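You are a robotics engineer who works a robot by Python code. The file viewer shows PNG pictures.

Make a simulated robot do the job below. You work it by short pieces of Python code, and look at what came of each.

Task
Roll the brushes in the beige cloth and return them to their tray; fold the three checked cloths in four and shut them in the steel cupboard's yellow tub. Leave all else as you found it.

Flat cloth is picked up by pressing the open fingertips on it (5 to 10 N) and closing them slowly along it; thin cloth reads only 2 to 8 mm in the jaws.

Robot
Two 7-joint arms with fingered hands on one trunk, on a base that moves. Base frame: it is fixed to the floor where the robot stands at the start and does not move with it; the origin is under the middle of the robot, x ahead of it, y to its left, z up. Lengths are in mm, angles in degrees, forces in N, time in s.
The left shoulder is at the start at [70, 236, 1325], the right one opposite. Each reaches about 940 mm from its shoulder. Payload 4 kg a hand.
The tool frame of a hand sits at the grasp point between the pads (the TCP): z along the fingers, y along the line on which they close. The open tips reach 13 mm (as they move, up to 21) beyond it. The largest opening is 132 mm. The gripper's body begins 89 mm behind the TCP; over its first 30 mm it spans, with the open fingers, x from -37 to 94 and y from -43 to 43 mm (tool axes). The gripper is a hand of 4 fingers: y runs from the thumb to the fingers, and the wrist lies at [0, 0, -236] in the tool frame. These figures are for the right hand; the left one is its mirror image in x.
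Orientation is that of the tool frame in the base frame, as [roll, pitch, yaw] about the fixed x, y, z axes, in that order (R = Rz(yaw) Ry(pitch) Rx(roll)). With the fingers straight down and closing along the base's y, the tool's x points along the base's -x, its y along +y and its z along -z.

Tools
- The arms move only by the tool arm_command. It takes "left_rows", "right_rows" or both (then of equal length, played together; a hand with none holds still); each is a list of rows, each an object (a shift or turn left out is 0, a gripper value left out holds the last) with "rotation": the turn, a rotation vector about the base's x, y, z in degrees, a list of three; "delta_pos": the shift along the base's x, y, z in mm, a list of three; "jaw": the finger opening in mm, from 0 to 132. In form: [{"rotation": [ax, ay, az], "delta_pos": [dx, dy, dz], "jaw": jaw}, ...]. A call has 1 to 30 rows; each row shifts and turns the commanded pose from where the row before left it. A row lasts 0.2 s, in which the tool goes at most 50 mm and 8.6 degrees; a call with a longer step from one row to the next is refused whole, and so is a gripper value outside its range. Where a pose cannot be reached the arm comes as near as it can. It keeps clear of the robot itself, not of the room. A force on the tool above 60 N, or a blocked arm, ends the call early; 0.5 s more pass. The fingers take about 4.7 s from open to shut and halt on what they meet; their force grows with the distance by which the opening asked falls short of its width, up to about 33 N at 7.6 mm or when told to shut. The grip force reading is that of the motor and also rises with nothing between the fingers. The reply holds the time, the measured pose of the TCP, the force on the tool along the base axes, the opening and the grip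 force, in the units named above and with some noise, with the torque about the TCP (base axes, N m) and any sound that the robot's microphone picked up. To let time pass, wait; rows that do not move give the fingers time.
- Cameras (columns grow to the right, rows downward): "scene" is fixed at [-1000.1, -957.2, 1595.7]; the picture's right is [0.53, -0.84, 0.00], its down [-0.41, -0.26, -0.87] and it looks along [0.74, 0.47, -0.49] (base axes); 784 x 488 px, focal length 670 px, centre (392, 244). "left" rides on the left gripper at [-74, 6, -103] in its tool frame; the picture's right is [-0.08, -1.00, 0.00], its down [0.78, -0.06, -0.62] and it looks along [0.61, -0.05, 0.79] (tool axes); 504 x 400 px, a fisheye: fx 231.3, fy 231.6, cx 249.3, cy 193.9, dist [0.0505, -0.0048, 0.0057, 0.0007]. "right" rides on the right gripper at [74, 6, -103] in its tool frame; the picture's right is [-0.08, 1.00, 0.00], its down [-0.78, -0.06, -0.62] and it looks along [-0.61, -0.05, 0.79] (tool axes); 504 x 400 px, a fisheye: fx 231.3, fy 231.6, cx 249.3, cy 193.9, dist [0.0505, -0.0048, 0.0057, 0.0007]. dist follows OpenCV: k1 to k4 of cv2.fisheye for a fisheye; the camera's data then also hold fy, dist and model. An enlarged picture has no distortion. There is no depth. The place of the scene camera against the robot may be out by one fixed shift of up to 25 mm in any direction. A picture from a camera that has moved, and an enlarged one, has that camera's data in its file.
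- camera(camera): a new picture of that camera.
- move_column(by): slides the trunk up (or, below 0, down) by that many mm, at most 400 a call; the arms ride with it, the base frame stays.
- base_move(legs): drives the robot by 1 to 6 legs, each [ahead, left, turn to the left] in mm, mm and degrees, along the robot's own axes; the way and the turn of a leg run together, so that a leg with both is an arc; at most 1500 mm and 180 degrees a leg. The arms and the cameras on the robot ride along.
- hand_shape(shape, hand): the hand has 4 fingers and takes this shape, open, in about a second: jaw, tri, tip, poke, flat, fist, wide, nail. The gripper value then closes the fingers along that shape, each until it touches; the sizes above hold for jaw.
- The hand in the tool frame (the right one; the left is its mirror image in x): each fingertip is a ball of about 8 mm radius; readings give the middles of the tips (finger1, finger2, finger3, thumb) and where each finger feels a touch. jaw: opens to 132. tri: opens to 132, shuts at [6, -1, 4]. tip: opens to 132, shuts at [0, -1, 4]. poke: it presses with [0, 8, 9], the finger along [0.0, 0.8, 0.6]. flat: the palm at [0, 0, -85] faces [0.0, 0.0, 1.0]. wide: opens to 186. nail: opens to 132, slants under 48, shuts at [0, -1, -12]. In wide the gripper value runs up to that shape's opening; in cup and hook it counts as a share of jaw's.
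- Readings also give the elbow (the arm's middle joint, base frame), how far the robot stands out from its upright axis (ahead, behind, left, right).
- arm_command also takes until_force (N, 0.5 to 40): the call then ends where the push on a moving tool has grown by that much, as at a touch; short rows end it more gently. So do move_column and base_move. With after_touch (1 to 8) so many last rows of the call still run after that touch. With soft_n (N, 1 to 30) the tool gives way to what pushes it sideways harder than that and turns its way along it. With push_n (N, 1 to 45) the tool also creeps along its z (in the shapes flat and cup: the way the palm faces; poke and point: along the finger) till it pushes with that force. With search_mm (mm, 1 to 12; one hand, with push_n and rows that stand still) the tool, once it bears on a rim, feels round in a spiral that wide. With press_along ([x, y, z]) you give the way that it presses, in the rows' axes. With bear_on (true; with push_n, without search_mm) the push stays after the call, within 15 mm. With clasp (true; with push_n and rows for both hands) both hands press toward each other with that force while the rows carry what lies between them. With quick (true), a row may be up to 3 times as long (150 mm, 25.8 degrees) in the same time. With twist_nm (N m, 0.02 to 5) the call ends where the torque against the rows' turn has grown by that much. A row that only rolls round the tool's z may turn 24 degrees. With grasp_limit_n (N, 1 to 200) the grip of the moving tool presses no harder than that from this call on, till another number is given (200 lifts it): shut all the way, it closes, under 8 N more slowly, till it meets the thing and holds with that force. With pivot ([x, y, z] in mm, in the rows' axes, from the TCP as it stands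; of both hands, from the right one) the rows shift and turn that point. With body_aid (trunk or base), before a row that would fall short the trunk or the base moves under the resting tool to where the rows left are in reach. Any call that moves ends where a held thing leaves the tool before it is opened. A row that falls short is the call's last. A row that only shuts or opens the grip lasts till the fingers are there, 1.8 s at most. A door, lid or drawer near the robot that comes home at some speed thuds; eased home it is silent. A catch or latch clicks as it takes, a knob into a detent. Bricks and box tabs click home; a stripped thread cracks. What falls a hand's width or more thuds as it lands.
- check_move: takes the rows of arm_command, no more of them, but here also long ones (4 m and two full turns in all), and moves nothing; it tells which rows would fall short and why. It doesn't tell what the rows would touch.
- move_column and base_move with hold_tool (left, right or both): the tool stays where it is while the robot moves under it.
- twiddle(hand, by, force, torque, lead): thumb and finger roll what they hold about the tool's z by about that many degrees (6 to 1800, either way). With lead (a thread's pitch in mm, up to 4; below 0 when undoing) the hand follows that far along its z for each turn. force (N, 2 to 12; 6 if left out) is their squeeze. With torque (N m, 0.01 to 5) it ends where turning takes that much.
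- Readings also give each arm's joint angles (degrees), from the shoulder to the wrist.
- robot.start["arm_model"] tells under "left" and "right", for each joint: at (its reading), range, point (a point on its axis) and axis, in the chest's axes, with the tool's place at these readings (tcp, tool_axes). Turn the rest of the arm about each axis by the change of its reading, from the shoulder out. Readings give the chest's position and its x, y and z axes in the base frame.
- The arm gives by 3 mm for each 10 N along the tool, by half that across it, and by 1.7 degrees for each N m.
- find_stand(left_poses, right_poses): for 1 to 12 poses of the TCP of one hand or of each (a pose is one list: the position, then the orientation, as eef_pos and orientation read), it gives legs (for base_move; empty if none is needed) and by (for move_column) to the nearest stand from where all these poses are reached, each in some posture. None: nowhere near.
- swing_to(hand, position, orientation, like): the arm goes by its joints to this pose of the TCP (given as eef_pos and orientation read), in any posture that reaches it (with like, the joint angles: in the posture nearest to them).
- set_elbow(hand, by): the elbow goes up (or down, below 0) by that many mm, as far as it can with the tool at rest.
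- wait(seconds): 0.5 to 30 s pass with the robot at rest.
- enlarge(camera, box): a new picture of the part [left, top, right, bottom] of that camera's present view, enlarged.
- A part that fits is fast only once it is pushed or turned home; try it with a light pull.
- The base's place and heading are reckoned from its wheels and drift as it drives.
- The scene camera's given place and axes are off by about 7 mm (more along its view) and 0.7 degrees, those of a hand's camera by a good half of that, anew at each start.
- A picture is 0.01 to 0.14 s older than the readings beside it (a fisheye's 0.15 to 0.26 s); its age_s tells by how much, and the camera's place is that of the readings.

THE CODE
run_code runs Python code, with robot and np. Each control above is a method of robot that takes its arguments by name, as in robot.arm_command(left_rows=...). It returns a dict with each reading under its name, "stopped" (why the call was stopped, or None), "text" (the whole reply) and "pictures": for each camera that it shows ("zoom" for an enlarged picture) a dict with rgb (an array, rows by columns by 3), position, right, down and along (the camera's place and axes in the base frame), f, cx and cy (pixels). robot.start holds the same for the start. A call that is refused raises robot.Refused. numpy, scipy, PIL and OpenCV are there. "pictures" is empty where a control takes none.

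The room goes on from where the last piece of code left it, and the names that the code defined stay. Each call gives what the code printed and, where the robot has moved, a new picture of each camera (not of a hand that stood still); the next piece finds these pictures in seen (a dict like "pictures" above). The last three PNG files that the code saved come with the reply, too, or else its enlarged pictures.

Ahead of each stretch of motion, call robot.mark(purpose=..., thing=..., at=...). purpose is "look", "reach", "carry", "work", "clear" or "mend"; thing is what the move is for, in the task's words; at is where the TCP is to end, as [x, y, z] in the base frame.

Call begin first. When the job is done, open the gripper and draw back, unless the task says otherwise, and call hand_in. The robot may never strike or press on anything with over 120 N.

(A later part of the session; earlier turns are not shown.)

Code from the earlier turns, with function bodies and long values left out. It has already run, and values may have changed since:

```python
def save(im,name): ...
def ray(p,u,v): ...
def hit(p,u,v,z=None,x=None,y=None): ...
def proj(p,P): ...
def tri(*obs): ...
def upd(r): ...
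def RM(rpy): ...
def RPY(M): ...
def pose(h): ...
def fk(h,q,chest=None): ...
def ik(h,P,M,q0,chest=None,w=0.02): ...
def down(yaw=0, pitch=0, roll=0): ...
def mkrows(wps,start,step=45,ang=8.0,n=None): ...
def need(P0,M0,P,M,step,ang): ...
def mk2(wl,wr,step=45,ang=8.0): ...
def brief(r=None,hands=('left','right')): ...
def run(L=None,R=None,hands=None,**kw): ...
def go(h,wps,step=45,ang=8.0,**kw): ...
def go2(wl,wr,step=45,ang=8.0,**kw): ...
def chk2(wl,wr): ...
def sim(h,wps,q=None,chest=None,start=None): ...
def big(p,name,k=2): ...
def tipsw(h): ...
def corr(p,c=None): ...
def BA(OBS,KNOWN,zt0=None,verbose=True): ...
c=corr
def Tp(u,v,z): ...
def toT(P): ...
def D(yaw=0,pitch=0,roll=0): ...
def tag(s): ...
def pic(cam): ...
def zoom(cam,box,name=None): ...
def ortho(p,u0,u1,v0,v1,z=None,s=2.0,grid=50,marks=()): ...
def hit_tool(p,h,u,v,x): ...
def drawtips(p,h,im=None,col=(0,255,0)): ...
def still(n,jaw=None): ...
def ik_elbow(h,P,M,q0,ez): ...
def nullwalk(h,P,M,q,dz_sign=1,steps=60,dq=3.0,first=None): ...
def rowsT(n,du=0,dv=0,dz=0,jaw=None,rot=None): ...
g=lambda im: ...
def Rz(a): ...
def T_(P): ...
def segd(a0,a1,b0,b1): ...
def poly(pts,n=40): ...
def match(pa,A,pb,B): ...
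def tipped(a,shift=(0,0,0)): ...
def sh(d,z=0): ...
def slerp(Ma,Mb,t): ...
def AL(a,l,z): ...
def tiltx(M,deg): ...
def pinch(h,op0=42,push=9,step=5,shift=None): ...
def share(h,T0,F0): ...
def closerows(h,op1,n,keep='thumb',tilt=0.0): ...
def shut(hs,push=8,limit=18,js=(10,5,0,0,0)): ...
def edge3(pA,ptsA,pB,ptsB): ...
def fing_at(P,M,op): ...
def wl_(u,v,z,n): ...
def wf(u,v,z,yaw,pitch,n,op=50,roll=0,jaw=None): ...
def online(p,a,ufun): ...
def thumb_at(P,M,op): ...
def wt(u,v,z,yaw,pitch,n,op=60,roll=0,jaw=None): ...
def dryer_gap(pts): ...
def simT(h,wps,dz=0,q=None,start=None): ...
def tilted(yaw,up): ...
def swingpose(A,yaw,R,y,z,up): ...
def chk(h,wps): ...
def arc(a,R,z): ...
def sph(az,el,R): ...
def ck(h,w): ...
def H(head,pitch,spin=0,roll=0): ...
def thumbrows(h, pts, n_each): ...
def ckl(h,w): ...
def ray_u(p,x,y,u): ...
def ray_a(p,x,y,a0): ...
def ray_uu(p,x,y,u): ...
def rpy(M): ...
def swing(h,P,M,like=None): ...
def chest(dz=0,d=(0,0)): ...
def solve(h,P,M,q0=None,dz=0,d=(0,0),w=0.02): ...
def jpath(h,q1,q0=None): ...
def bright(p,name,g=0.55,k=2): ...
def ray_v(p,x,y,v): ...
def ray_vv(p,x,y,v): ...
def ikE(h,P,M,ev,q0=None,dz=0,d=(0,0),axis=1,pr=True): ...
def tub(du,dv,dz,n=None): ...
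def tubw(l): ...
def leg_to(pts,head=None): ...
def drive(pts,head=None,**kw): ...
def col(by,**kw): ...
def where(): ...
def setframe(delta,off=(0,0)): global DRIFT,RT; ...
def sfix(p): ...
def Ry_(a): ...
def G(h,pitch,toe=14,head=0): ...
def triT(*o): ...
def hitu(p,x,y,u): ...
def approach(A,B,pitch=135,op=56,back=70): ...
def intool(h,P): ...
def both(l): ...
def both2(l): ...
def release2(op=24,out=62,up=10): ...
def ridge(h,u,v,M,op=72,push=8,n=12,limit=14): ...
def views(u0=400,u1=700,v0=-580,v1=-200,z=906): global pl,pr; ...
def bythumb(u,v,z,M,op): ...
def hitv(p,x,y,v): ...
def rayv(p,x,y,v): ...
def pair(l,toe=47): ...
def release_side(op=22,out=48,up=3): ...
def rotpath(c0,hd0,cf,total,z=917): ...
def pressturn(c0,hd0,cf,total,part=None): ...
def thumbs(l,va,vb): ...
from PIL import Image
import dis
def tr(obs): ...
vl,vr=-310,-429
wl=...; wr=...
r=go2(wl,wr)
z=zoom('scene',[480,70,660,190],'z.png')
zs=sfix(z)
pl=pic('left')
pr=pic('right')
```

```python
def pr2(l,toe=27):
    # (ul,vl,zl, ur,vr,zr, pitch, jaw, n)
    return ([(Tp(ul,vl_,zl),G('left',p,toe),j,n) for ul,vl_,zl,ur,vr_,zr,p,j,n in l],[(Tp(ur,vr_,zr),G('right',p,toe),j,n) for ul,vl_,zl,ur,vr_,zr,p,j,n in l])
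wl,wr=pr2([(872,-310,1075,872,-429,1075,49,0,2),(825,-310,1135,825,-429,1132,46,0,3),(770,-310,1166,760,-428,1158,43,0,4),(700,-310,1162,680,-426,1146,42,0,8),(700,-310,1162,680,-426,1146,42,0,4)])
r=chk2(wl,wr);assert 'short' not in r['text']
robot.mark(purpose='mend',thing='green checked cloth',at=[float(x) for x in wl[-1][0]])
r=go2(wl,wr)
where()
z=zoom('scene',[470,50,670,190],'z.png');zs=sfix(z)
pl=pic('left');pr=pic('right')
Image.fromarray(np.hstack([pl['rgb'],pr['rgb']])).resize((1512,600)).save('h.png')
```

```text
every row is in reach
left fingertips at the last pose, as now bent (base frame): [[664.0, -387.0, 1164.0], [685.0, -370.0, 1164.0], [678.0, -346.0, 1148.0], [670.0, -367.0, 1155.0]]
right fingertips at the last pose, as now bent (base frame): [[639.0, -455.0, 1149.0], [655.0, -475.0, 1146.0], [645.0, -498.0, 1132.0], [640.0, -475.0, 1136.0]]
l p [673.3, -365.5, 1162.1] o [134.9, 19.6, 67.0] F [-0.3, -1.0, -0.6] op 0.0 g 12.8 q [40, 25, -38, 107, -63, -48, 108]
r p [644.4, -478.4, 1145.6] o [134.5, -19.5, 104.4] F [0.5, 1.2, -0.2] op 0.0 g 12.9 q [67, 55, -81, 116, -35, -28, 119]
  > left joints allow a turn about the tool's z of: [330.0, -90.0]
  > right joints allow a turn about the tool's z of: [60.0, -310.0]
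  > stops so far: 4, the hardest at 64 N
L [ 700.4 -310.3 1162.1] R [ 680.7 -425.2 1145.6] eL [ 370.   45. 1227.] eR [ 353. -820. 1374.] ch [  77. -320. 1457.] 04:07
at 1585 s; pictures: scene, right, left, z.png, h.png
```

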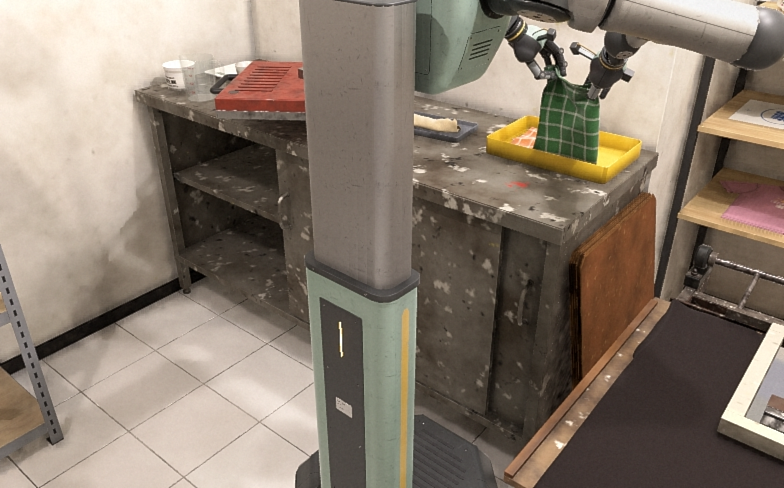

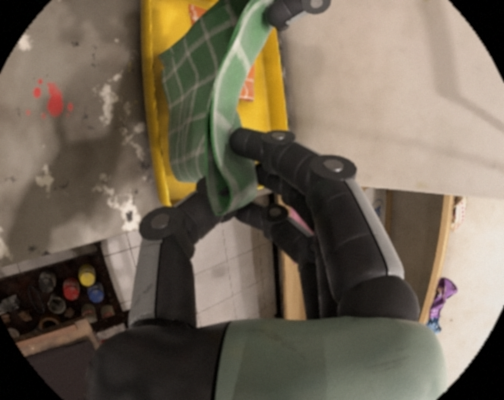

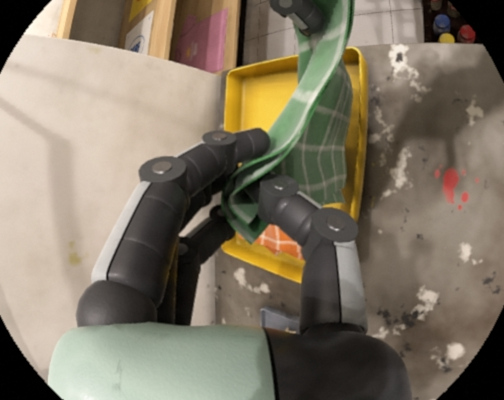

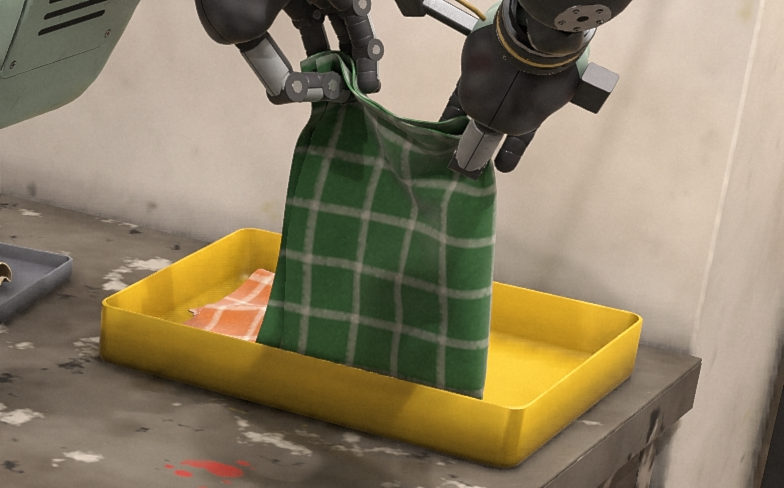

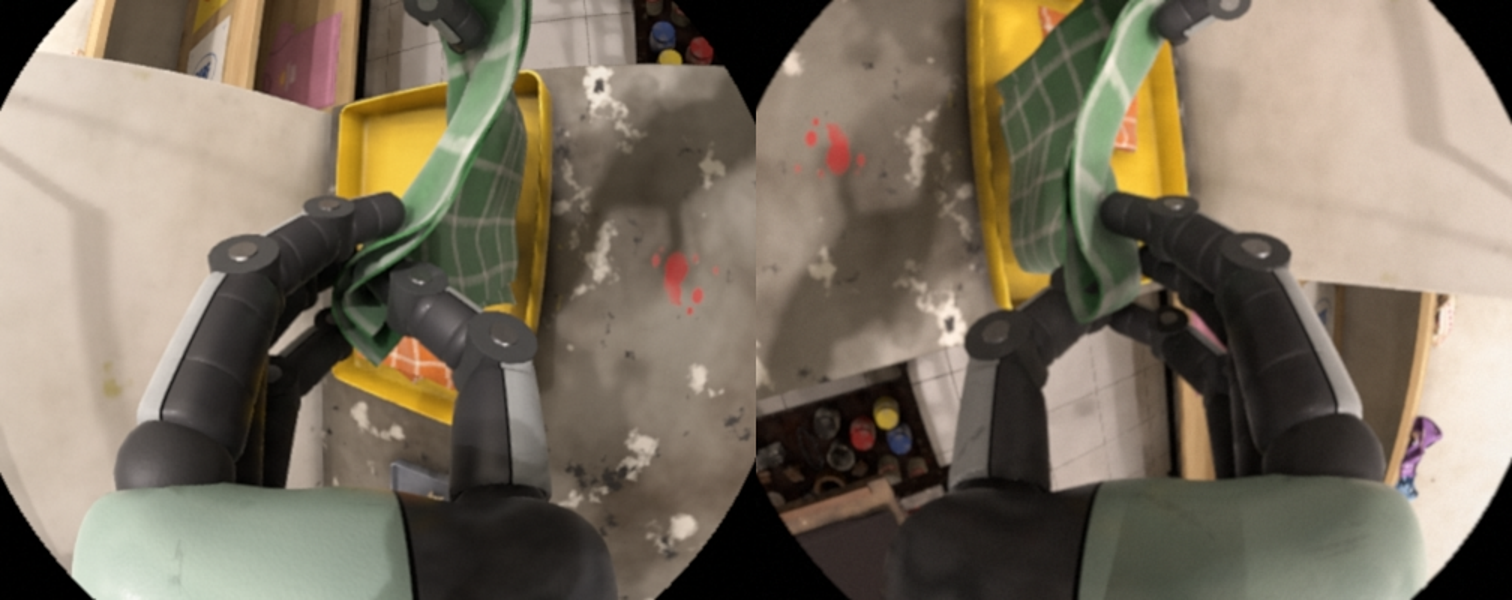

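```python
L_=[]
for u,zz,k,p,n in ((706,1138,1,42,3),(745,1128,1,43,3),(790,1116,.8,44,3),(828,1096,.5,46,3),(858,1070,.3,48,3),(882,1042,.1,50,3),(897,1020,0,52,3)):
    L_.append((u,-312,zz,u-20*k,-431+3*k,zz-16*k,p,0,n))
wl,wr=pr2(L_)
r=chk2(wl,wr);assert 'short' not in r['text']
robot.mark(purpose='work',thing='green checked cloth',at=[float(x) for x in wl[-1][0]])
r=go2(wl,wr)
where()
z=zoom('scene',[480,70,660,190],'z.png');zs=sfix(z)
views(680,960,-500,-200,914)
```

```text
every row is in reach
left fingertips at the last pose, as now bent (base frame): [[859.0, -403.0, 1022.0], [881.0, -387.0, 1024.0], [876.0, -363.0, 1007.0], [868.0, -384.0, 1012.0]]
right fingertips at the last pose, as now bent (base frame): [[854.0, -478.0, 1022.0], [870.0, -498.0, 1022.0], [863.0, -521.0, 1007.0], [857.0, -499.0, 1010.0]]
l p [869.8, -382.8, 1020.0] o [124.5, 15.8, 63.0] F [-0.2, -1.1, -0.1] op 0.0 g 13.9 q [50, 9, -51, 46, -21, -14, 61]
r p [859.6, -500.9, 1019.3] o [125.2, -16.6, 107.2] F [0.4, 1.4, 0.0] op 0.0 g 13.1 q [62, 25, -86, 53, -12, 0, 93]
  > left joints allow a turn about the tool's z of: [320.0, -150.0]
  > right joints allow a turn about the tool's z of: [200.0, -310.0]
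  > stops so far: 4, the hardest at 64 N
L [ 897.7 -311.8 1020. ] R [ 897.  -430.3 1019.3] eL [ 419.  -52. 1248.] eR [ 434. -674. 1307.] ch [  79. -320. 1457.] 04:07
at 1591 s; pictures: scene, right, left, z.png, o.png
```

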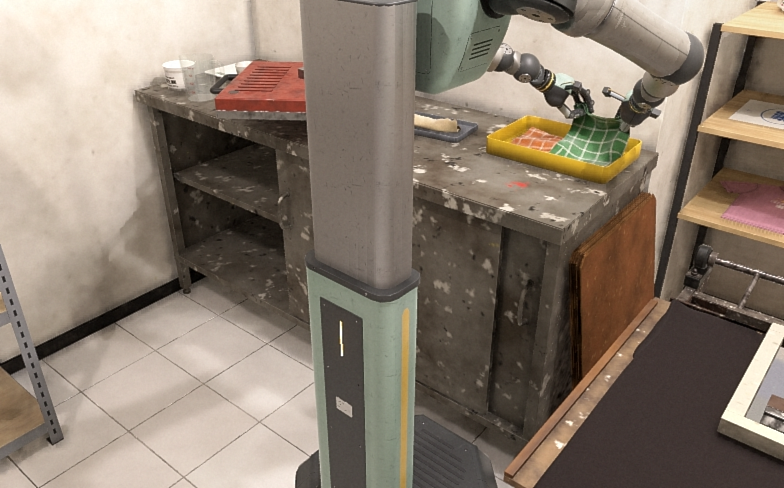

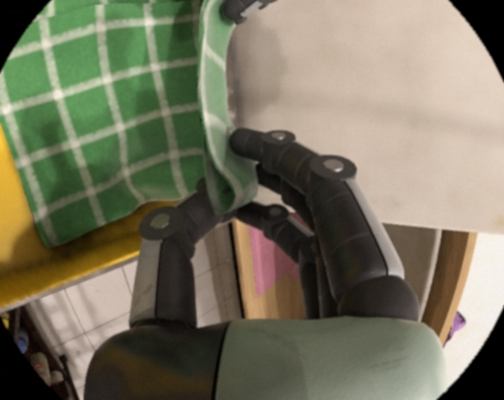

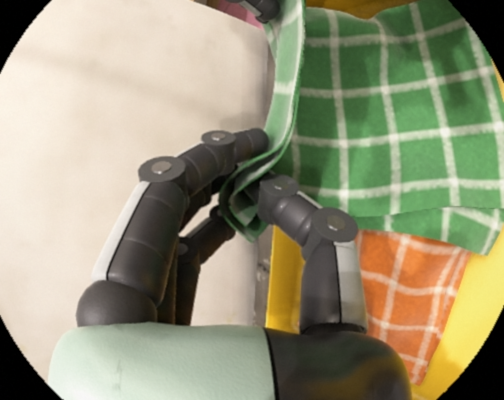

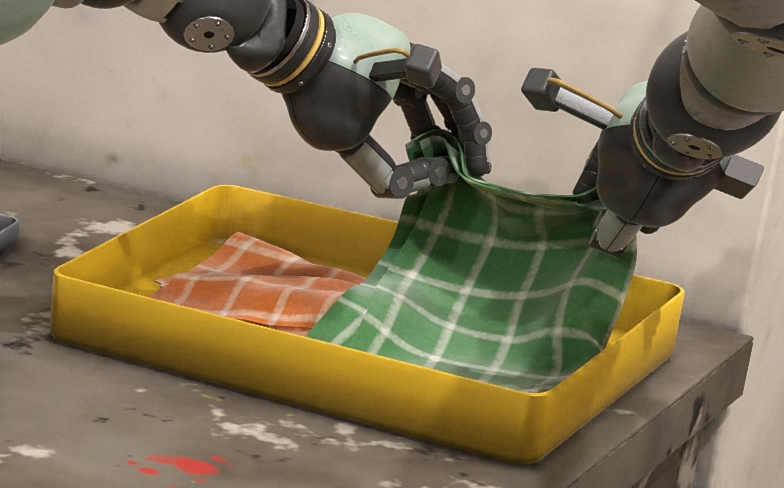

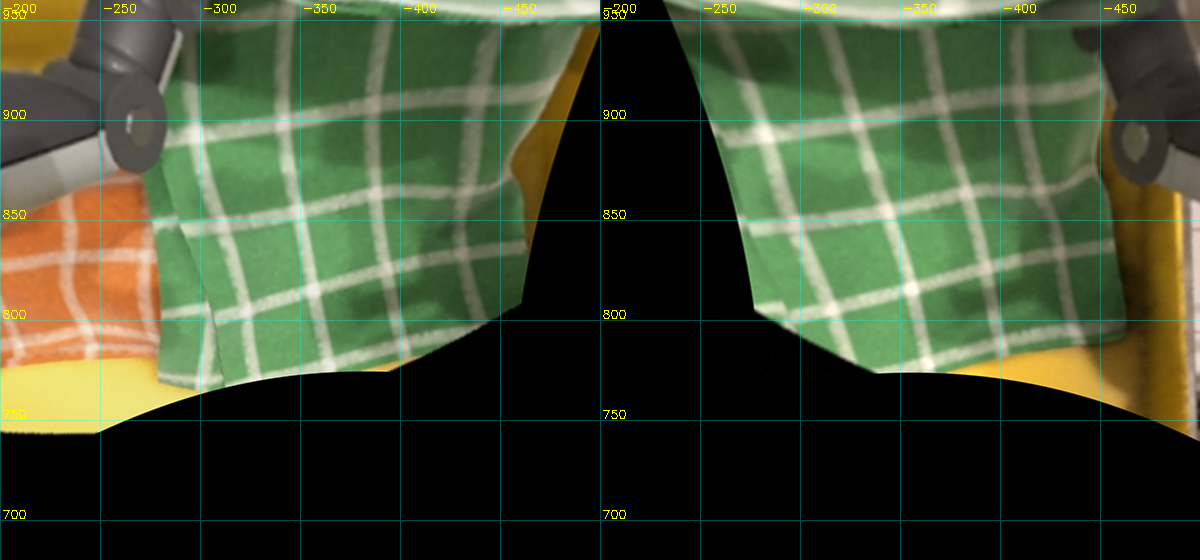

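```python
wl,wr=pr2([(882,-312,1006,890,-430,1009,54,0,2),(848,-314,988,864,-432,994,55,0,3),(808,-317,968,829,-434,977,56,0,4)])
r=chk2(wl,wr);assert 'short' not in r['text']
robot.mark(purpose='work',thing='green checked cloth',at=[float(x) for x in wl[-1][0]])
r=go2(wl,wr)
where()
z=zoom('scene',[480,80,660,200],'z.png');zs=sfix(z)
views(680,960,-500,-200,914)
```

```text
every row is in reach
left fingertips at the last pose, as now bent (base frame): [[770.0, -401.0, 970.0], [791.0, -385.0, 972.0], [787.0, -361.0, 955.0], [778.0, -382.0, 960.0]]
right fingertips at the last pose, as now bent (base frame): [[785.0, -477.0, 979.0], [801.0, -497.0, 980.0], [795.0, -519.0, 965.0], [790.0, -497.0, 968.0]]
l p [778.9, -380.3, 968.2] o [121.1, 15.0, 62.9] F [0.0, -1.4, -0.1] op 0.0 g 13.0 q [34, 17, -55, 67, -7, -18, 58]
r p [790.3, -498.9, 978.1] o [120.8, -14.7, 108.1] F [0.2, 1.3, 0.0] op 0.0 g 12.7 q [54, 33, -88, 68, 1, -8, 88]
  > left joints allow a turn about the tool's z of: [310.0, -130.0]
  > right joints allow a turn about the tool's z of: [180.0, -300.0]
  > stops so far: 4, the hardest at 64 N
L [ 806.9 -316.6  968.2] R [ 827.8 -433.9  978.1] eL [ 348.   -6. 1187.] eR [ 391. -718. 1275.] ch [  77. -320. 1457.] 04:08
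at 1593 s; pictures: scene, right, left, z.png, o.png
```

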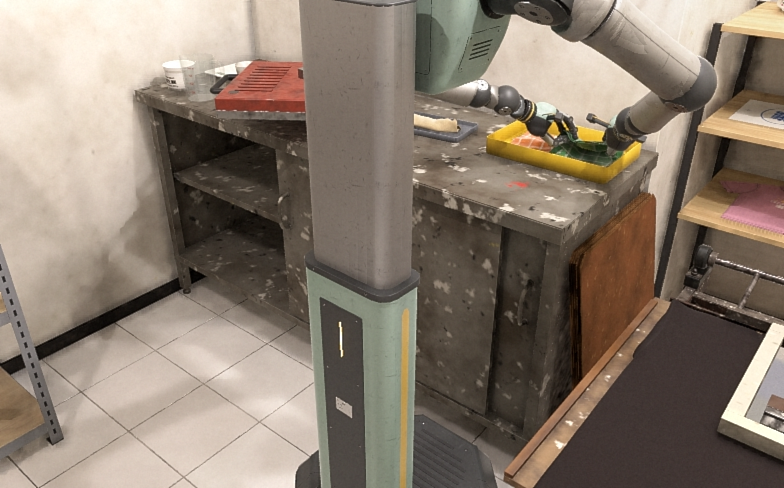

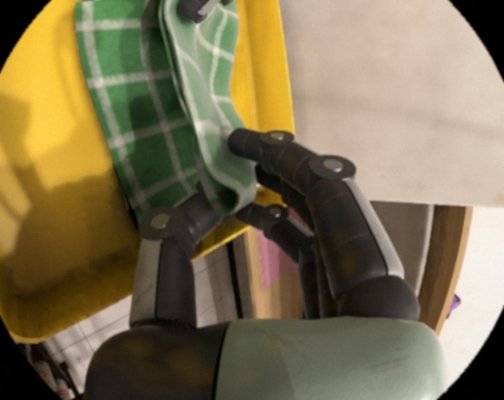

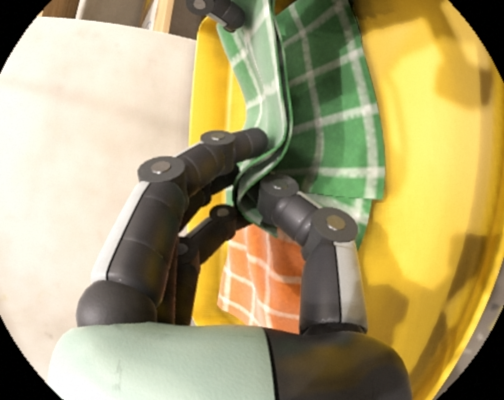

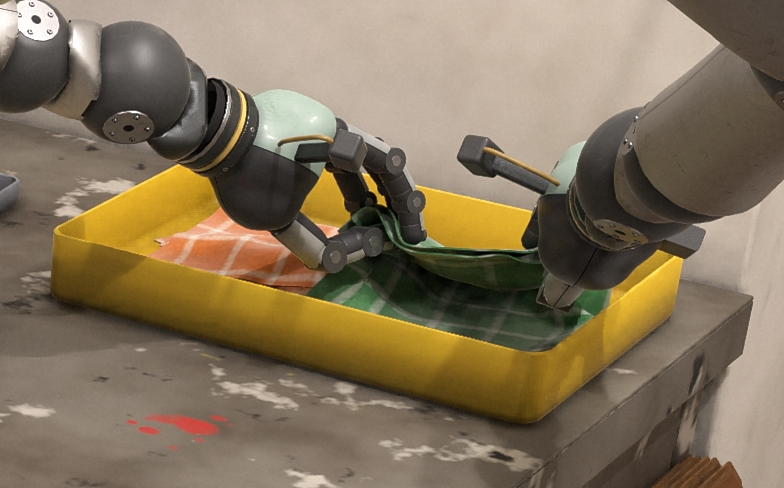

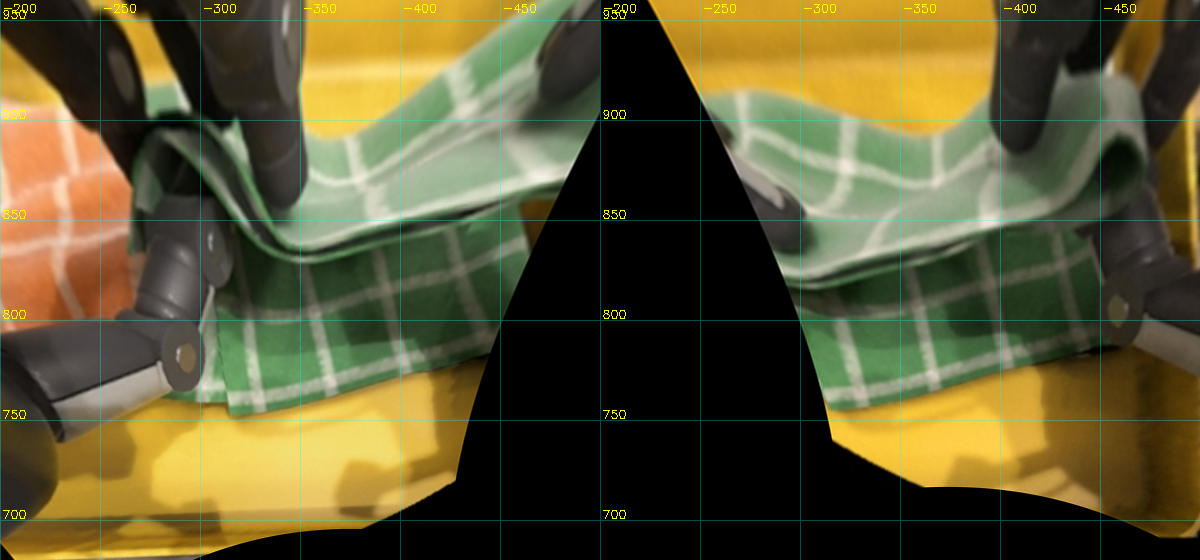

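```python
wl,wr=pr2([(789,-319,969,812,-436,976,56,0,3)])
robot.mark(purpose='work',thing='green checked cloth',at=[float(x) for x in wl[-1][0]])
r=go2(wl,wr,until_force=8)
def rel2(op=24,outL=50,outR=42,up=4,lift=70):
    W=[]
    for h,s,o in (('left',1,outL),('right',-1,outR)):
        P,M=pose(h);d=Tp(0,s,0)-Tp(0,0,0);P1=P+M[:,1]*op/2
        W.append([(P1,M,op,4),(P1+d*o+np.array([0,0,up]),M,op,4),(P1+d*(o+15)+np.array([0,0,lift]),M,op+10,3)])
    return W
wl,wr=rel2()
r=chk2(wl,wr);assert 'short' not in r['text']
robot.mark(purpose='clear',thing='green checked cloth',at=[float(x) for x in wl[-1][0]])
r=go2(wl,wr)
where()
z=zoom('scene',[480,80,660,200],'z.png');zs=sfix(z)
views(680,960,-500,-200,920)
```

```text
l p [761.2, -381.2, 968.9] o [120.9, 14.6, 62.5] F [0.2, -1.3, 0.1] op 0.0 g 12.9 q [32, 19, -55, 71, -6, -20, 58]
r p [774.9, -499.9, 975.9] o [121.3, -14.6, 108.4] F [-0.6, 0.7, 0.0] op 0.0 g 13.0 q [53, 35, -88, 71, 1, -9, 87]
  > left joints allow a turn about the tool's z of: [300.0, -130.0]
  > right joints allow a turn about the tool's z of: [170.0, -300.0]
  > stops so far: 4, the hardest at 64 N
every row is in reach
left fingertips at the last pose, as now bent (base frame): [[764.0, -338.0, 1050.0], [785.0, -321.0, 1054.0], [781.0, -297.0, 1036.0], [772.0, -318.0, 1041.0]]
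right fingertips at the last pose, as now bent (base frame): [[771.0, -535.0, 1056.0], [788.0, -555.0, 1058.0], [782.0, -578.0, 1043.0], [776.0, -555.0, 1046.0]]
l p [773.1, -316.2, 1049.2] o [121.0, 14.6, 62.4] F [-0.1, -0.1, 0.2] op 34.2 g 0.0 q [34, 30, -49, 86, -18, -25, 66]
r p [777.0, -558.2, 1056.0] o [121.2, -14.7, 108.3] F [-0.2, 0.2, 0.1] op 35.0 g 0.2 q [59, 46, -86, 82, -6, -9, 91]
  > left joints allow a turn about the tool's z of: [300.0, -160.0]
  > right joints allow a turn about the tool's z of: [170.0, -290.0]
  > stops so far: 4, the hardest at 64 N
L [ 796.  -253.2 1049.2] R [ 819.3 -494.1 1056. ] eL [ 334.   68. 1208.] eR [ 369. -784. 1324.] ch [  77. -320. 1457.] 04:09
at 1597 s; pictures: scene, right, left, z.png, o.png
```

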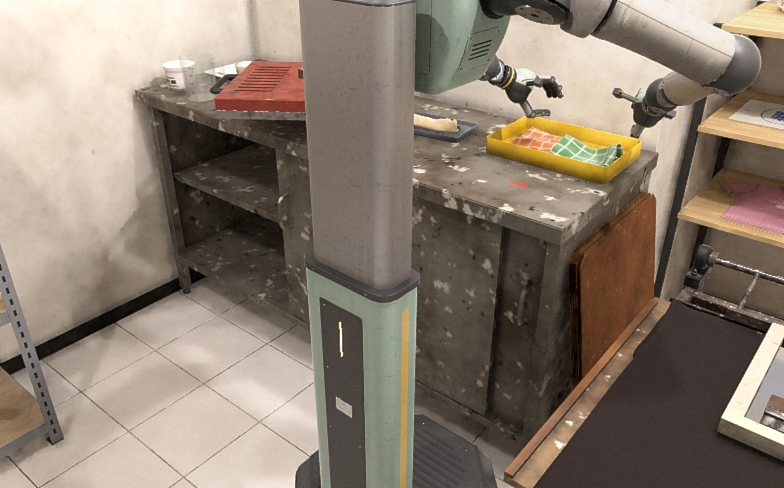

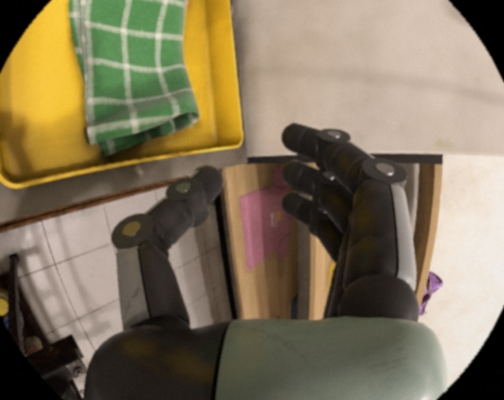

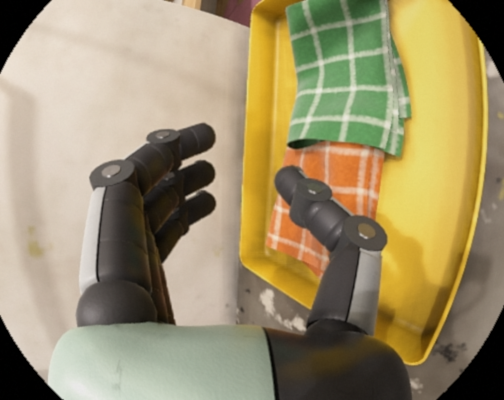

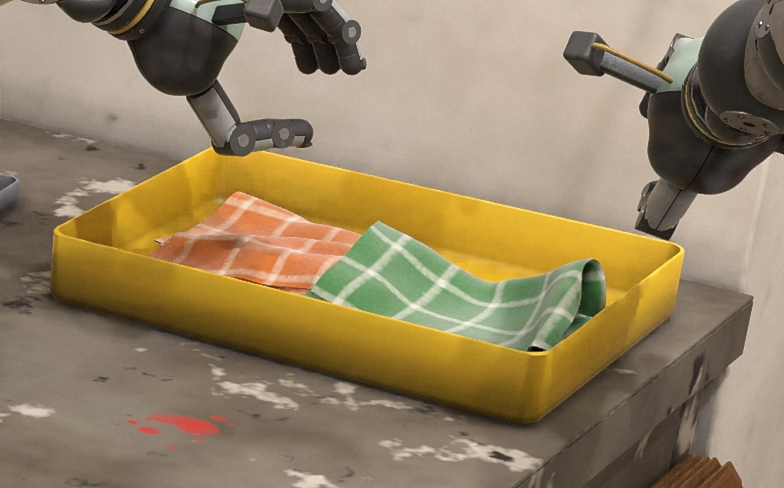

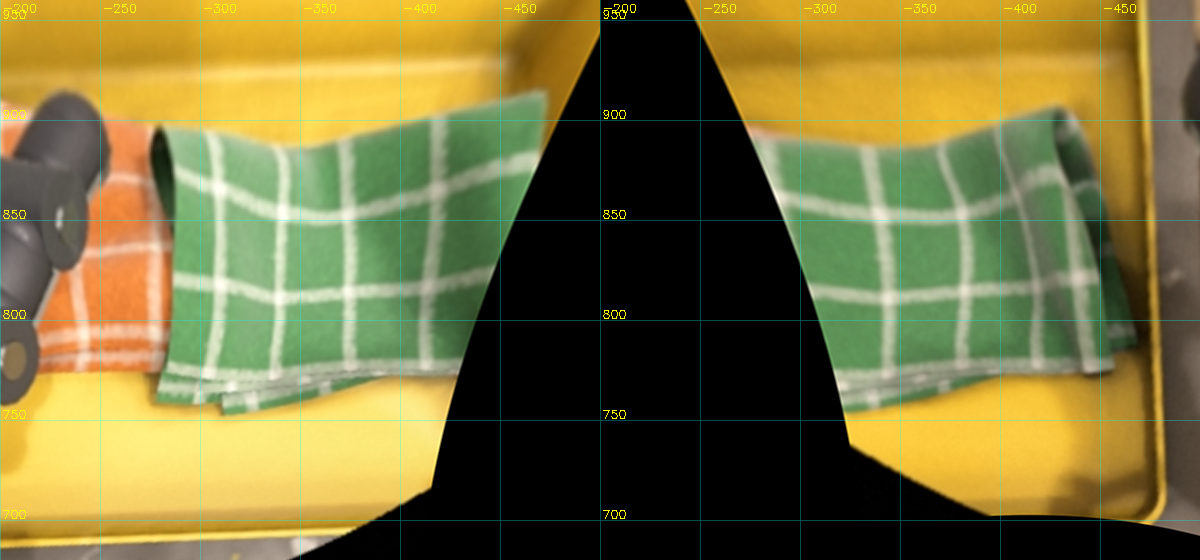

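```python
z=zoom('scene',[190,0,430,150],'z.png')
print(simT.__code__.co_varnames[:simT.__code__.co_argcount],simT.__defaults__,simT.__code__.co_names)
dis.dis(approach)
a=zoom('left',[0,200,200,400],'a.png')
```

```text
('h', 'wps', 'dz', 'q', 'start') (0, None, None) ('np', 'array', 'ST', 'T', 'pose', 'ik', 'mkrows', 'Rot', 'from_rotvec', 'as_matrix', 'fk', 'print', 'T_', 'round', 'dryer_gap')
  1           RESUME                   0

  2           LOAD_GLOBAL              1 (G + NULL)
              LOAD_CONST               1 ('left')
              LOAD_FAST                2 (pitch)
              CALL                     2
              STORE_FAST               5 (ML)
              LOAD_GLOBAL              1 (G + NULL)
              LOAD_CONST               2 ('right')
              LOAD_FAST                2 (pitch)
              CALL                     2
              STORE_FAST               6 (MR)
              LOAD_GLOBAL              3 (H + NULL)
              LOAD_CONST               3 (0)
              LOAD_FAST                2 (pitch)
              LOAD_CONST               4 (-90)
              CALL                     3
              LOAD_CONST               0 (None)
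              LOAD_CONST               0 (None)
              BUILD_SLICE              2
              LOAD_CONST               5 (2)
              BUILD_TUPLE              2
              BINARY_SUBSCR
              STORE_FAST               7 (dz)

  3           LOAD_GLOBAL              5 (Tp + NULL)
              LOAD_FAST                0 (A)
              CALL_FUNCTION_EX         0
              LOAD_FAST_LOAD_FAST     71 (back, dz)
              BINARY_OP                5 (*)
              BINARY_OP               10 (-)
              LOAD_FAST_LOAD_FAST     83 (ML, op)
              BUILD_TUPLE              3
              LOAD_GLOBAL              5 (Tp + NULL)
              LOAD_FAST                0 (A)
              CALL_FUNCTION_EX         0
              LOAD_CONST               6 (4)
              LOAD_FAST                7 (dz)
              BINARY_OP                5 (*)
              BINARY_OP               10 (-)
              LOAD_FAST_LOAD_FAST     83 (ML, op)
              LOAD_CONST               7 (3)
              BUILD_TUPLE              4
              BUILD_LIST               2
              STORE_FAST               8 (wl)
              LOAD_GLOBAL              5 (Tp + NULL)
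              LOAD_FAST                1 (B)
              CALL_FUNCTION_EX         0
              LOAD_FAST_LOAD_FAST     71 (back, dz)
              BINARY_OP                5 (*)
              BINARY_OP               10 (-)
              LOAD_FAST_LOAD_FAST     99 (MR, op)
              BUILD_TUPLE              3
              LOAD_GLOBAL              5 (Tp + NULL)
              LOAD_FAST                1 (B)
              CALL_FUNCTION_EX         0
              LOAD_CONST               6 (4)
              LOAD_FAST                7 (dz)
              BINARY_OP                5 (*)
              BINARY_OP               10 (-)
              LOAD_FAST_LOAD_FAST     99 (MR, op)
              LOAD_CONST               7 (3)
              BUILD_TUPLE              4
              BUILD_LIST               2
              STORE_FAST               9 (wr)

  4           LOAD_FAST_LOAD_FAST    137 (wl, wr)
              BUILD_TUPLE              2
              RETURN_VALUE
at 1597 s; pictures: z.png, a.png
```

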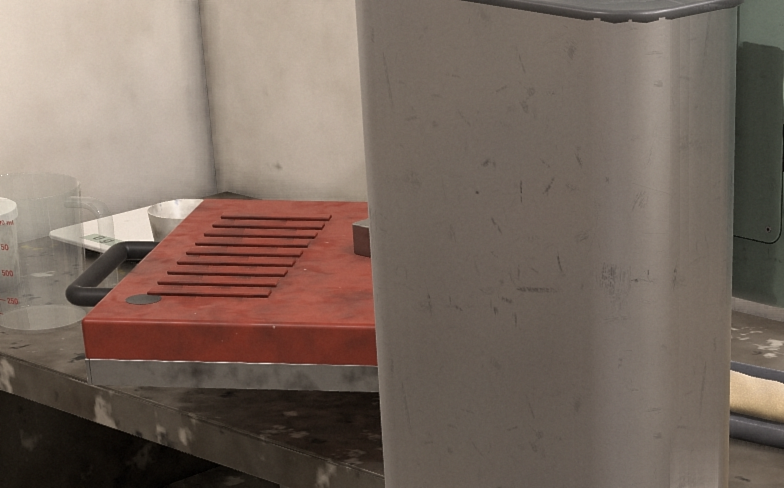

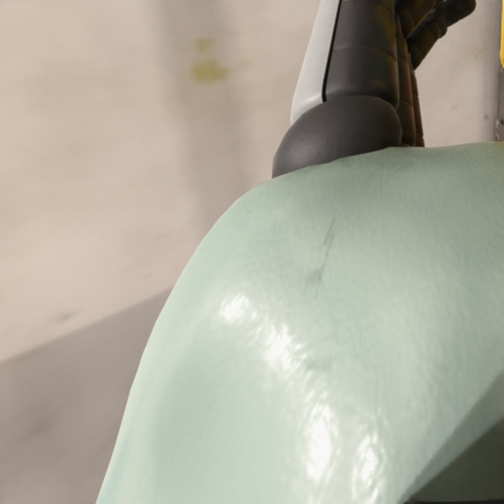

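```python
dis.dis(dryer_gap)
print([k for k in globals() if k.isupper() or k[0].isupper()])
p0=robot.start['pictures']
Image.fromarray(p0['scene']['rgb']).crop((190,0,490,170)).resize((1200,680),Image.LANCZOS).save('s.png')
Image.fromarray(np.hstack([p0['left']['rgb'],p0['right']['rgb']])).save('h.png')
print(list(p0))
```

```text
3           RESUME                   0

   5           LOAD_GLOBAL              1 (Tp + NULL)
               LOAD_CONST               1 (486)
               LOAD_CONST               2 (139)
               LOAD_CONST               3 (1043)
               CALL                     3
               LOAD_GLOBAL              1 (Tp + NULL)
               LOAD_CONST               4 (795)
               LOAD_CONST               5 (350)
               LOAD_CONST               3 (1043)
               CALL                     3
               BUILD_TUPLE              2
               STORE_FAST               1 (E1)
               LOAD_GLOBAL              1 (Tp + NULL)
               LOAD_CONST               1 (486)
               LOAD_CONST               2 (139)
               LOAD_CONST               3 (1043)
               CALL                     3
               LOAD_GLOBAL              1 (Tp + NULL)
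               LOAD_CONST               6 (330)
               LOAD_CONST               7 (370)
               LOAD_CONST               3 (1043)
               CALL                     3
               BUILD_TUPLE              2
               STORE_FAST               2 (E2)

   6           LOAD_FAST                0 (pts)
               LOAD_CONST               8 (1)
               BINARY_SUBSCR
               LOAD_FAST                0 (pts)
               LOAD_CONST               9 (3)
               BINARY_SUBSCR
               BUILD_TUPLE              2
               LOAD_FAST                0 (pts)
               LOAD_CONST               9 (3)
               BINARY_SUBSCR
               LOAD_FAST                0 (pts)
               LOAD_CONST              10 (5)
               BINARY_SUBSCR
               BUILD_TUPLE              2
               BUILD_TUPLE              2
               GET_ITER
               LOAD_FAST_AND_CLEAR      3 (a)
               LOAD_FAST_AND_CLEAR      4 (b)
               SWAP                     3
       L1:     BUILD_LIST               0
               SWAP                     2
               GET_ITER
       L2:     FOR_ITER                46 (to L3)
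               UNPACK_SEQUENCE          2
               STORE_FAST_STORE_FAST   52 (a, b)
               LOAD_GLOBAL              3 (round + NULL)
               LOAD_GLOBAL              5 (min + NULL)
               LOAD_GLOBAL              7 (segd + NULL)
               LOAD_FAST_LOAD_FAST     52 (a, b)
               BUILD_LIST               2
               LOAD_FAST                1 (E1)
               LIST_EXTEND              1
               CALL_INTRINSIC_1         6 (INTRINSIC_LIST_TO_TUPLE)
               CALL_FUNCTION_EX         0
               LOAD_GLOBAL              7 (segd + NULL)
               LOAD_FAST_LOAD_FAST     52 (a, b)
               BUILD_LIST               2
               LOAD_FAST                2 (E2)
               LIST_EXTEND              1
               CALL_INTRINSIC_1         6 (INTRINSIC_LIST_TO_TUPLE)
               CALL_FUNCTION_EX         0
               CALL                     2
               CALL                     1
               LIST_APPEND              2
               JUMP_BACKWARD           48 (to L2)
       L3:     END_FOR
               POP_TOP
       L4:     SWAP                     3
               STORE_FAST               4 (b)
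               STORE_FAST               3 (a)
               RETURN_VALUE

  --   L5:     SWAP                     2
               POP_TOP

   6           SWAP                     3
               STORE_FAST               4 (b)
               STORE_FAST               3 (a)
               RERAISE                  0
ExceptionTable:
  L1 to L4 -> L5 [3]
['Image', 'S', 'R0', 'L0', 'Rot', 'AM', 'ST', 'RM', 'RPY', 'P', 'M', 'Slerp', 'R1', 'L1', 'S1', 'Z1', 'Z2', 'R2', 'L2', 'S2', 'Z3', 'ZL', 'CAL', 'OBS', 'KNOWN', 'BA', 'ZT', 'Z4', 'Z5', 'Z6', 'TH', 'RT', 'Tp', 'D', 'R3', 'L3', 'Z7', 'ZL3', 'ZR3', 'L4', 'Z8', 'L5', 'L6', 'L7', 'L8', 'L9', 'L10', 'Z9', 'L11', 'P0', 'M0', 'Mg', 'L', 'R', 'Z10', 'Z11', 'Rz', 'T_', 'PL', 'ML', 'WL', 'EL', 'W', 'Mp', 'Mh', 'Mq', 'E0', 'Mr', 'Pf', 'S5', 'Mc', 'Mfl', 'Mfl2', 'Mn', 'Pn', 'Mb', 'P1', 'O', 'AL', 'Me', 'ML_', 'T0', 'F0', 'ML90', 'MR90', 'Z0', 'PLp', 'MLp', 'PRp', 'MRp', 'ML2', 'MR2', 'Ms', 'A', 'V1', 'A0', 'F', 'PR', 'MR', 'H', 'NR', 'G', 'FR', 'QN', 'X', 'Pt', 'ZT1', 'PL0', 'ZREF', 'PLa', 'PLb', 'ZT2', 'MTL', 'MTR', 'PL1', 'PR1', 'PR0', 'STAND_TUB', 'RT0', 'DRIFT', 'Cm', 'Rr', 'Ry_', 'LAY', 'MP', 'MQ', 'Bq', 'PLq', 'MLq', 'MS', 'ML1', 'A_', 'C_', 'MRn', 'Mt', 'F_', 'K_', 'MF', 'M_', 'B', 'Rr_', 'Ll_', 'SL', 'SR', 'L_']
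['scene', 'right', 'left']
at 1597 s; pictures: s.png, h.png
```

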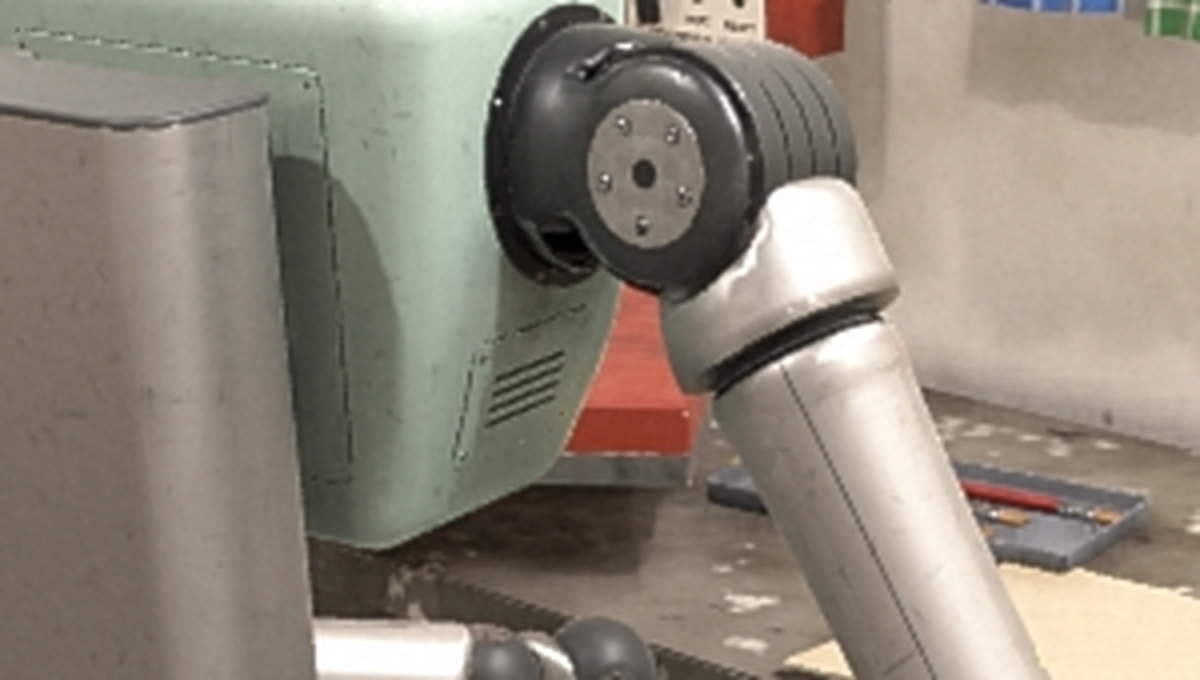

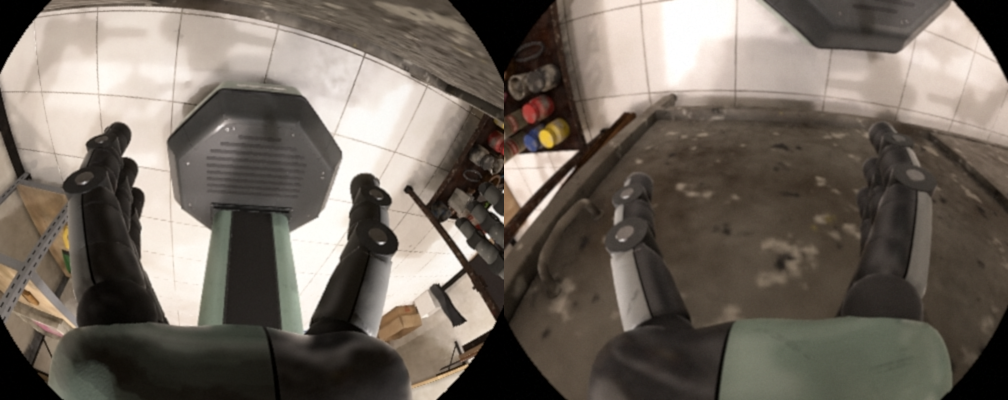

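```python
VB=20; dv=-320.8-VB
def seqs(pitch,zpre=1215):
    pl_=[(Tp(760,-170,1150),G('left',80,20),45),(Tp(720,278+dv,zpre),G('left',106),54)]
    pr_=[(Tp(770,-380,1150),G('right',80,20),45),(Tp(720,92+dv,zpre),G('right',106),54)]
    a,b=approach((900,278+dv,1290),(900,92+dv,1290),pitch=pitch)
    return pl_,pr_,a,b
for pitch in (125,):
    pl_,pr_,a,b=seqs(pitch)
    for k in (0,1,2):
        wl=pl_+a[:k];wr=pr_+b[:k]
        try:
            simT('left',wl);simT('right',wr)
        except Exception as e: print(e)
    r=chk2(pl_,pr_)
for nm in ('S1','S2','S5'):
    o=globals()[nm];print(nm,type(o))
ims=[Image.fromarray(globals()[nm]['rgb']).crop((230,0,470,150)).resize((720,450),Image.LANCZOS) for nm in ('S2','S5')]
Image.fromarray(np.hstack([np.array(i) for i in ims])).save('s.png')
```

```text
[ 760. -170. 1150.] [ 21.  43. -47. 105.  12. -22.  47.] 0.0 0.0 elbow [ 263.  136. 1212.] [252, 212]
[ 720.   -62.8 1215. ] [  9.  49. -43. 105.  38.   4.  39.] 0.0 0.0 elbow [ 206.  166. 1220.] [280, 171]
[ 770. -380. 1150.] [ 52.  39. -91. 100.  33. -34.  60.] 0.0 0.0 elbow [ 374. -749. 1279.] [875, 621]
[ 720.  -248.8 1215. ] [ 45.  12. -96.  85.  73. -23.  25.] 0.0 0.0 elbow [ 386. -593. 1208.] [757, 458]
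[ 760. -170. 1150.] [ 21.  43. -47. 105.  12. -22.  47.] 0.0 0.0 elbow [ 263.  136. 1212.] [252, 212]
[ 720.   -62.8 1215. ] [  9.  49. -43. 105.  38.   4.  39.] 0.0 0.0 elbow [ 206.  166. 1220.] [280, 171]
[ 842.7  -62.8 1249.8] [ 30.  28. -42.  65.  37.  32.  41.] 0.1 0.0 elbow [ 322.   59. 1192.] [234, 159]
[ 770. -380. 1150.] [ 52.  39. -91. 100.  33. -34.  60.] 0.0 0.0 elbow [ 374. -749. 1279.] [875, 621]
[ 720.  -248.8 1215. ] [ 45.  12. -96.  85.  73. -23.  25.] 0.0 0.0 elbow [ 386. -593. 1208.] [757, 458]
[ 842.7 -248.8 1249.8] [ 48. -11. -81.  26.  67.  11.  51.] 0.6 0.1 elbow [ 396. -457. 1235.] [632, 482]
[ 760. -170. 1150.] [ 21.  43. -47. 105.  12. -22.  47.] 0.0 0.0 elbow [ 263.  136. 1212.] [252, 212]
[ 720.   -62.8 1215. ] [  9.  49. -43. 105.  38.   4.  39.] 0.0 0.0 elbow [ 206.  166. 1220.] [280, 171]
[ 842.7  -62.8 1249.8] [ 30.  28. -42.  65.  37.  32.  41.] 0.1 0.0 elbow [ 322.   59. 1192.] [234, 159]
[ 896.7  -62.8 1287.7] [ 39.  24. -42.  56.  33.  32.  42.] 0.0 0.0 elbow [ 367.   39. 1217.] [233, 191]
[ 770. -380. 1150.] [ 52.  39. -91. 100.  33. -34.  60.] 0.0 0.0 elbow [ 374. -749. 1279.] [875, 621]
[ 720.  -248.8 1215. ] [ 45.  12. -96.  85.  73. -23.  25.] 0.0 0.0 elbow [ 386. -593. 1208.] [757, 458]
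[ 842.7 -248.8 1249.8] [ 48. -11. -81.  26.  67.  11.  51.] 0.6 0.1 elbow [ 396. -457. 1235.] [632, 482]
[ 896.7 -248.8 1287.7] [ 53. -19. -48.  16.  48.  36.  35.] 0.5 0.1 elbow [ 413. -419. 1278.] [610, 510]
every row is in reach
left fingertips at the last pose, as now bent (base frame): [[704.0, -143.0, 1239.0], [711.0, -122.0, 1240.0], [718.0, -100.0, 1242.0], [723.0, -122.0, 1190.0]]
right fingertips at the last pose, as now bent (base frame): [[692.0, -281.0, 1239.0], [696.0, -304.0, 1240.0], [699.0, -326.0, 1242.0], [708.0, -305.0, 1190.0]]
S1 <class 'dict'>
S2 <class 'dict'>
S5 <class 'tuple'>
Traceback (most recent call last):
  File "code542", line 17, in <module>
    ims=[Image.fromarray(globals()[nm]['rgb']).crop((230,0,470,150)).resize((720,450),Image.LANCZOS) for nm in ('S2','S5')]
                         ~~~~~~~~~~~~~^^^^^^^
TypeError: tuple indices must be integers or slices, not str
at 1597 s; pictures: scene
```

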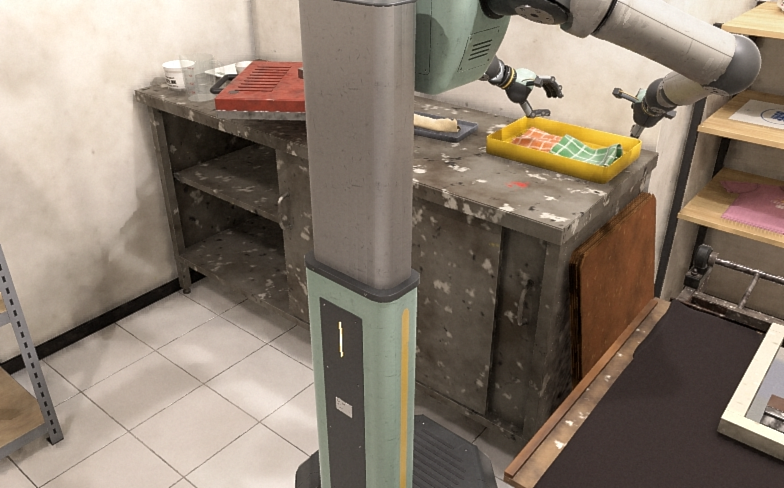

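```python
VB=90; dv=-320.8-VB
pl_,pr_,a,b=seqs(125)
pl_[0]=(Tp(760,-200,1140),G('left',80,20),45);pr_[0]=(Tp(770,-410,1140),G('right',80,20),45)
simT('left',pl_+a);simT('right',pr_+b)
r=chk2(pl_,pr_);assert 'short' not in r['text']
robot.mark(purpose='reach',thing='blue checked cloth',at=[float(x) for x in pl_[-1][0]])
r=go2(pl_,pr_)
where()
```

```text
[ 760. -200. 1140.] [ 22.  39. -50. 103.  15. -23.  44.] 0.0 0.0 elbow [ 271.  115. 1199.] [247, 217]
[ 720.  -132.8 1215. ] [ 13.  42. -49. 106.  40.  -0.  30.] 0.0 0.0 elbow [ 225.  131. 1193.] [267, 206]
[ 842.7 -132.8 1249.8] [ 31.  23. -46.  67.  40.  28.  36.] 0.1 0.0 elbow [ 332.   29. 1184.] [236, 192]
[ 896.7 -132.8 1287.7] [ 39.  19. -45.  57.  35.  28.  37.] 0.0 0.0 elbow [ 375.    8. 1210.] [240, 218]
[ 770. -410. 1140.] [ 51.  43. -90. 100.  32. -30.  62.] 0.0 0.0 elbow [ 361. -766. 1282.] [876, 648]
[ 720.  -318.8 1215. ] [ 43.  23. -94.  93.  71. -20.  27.] 0.0 0.0 elbow [ 371. -659. 1212.] [822, 527]
[ 842.7 -318.8 1249.8] [ 48.   4. -86.  44.  68.   5.  50.] 0.2 0.0 elbow [ 406. -546. 1226.] [713, 547]
[ 896.7 -318.8 1287.7] [ 53.  -3. -80.  29.  62.  11.  56.] 0.1 0.0 elbow [ 425. -504. 1255.] [679, 572]
every row is in reach
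left fingertips at the last pose, as now bent (base frame): [[698.0, -213.0, 1239.0], [705.0, -191.0, 1240.0], [712.0, -170.0, 1242.0], [718.0, -192.0, 1190.0]]
right fingertips at the last pose, as now bent (base frame): [[687.0, -351.0, 1239.0], [690.0, -374.0, 1240.0], [694.0, -396.0, 1242.0], [703.0, -375.0, 1190.0]]
l p [707.7, -190.2, 1214.9] o [74.7, -3.9, 71.8] F [-1.0, 0.2, 0.6] op 53.0 g 0.2 q [14, 42, -50, 106, 40, -1, 31]
r p [692.8, -374.3, 1214.7] o [74.3, 3.8, 98.6] F [0.4, -1.1, 1.3] op 53.8 g 0.0 q [43, 22, -94, 93, 71, -20, 26]
  > left joints allow a turn about the tool's z of: [210.0, -170.0]
  > right joints allow a turn about the tool's z of: [180.0, -200.0]
  > stops so far: 4, the hardest at 64 N
L [ 720.7 -132.8 1214.9] R [ 720.6 -317.5 1214.7] eL [ 225.  134. 1196.] eR [ 368. -658. 1211.] ch [  76. -318. 1456.] 04:10
at 1600 s; pictures: scene, right, left
```

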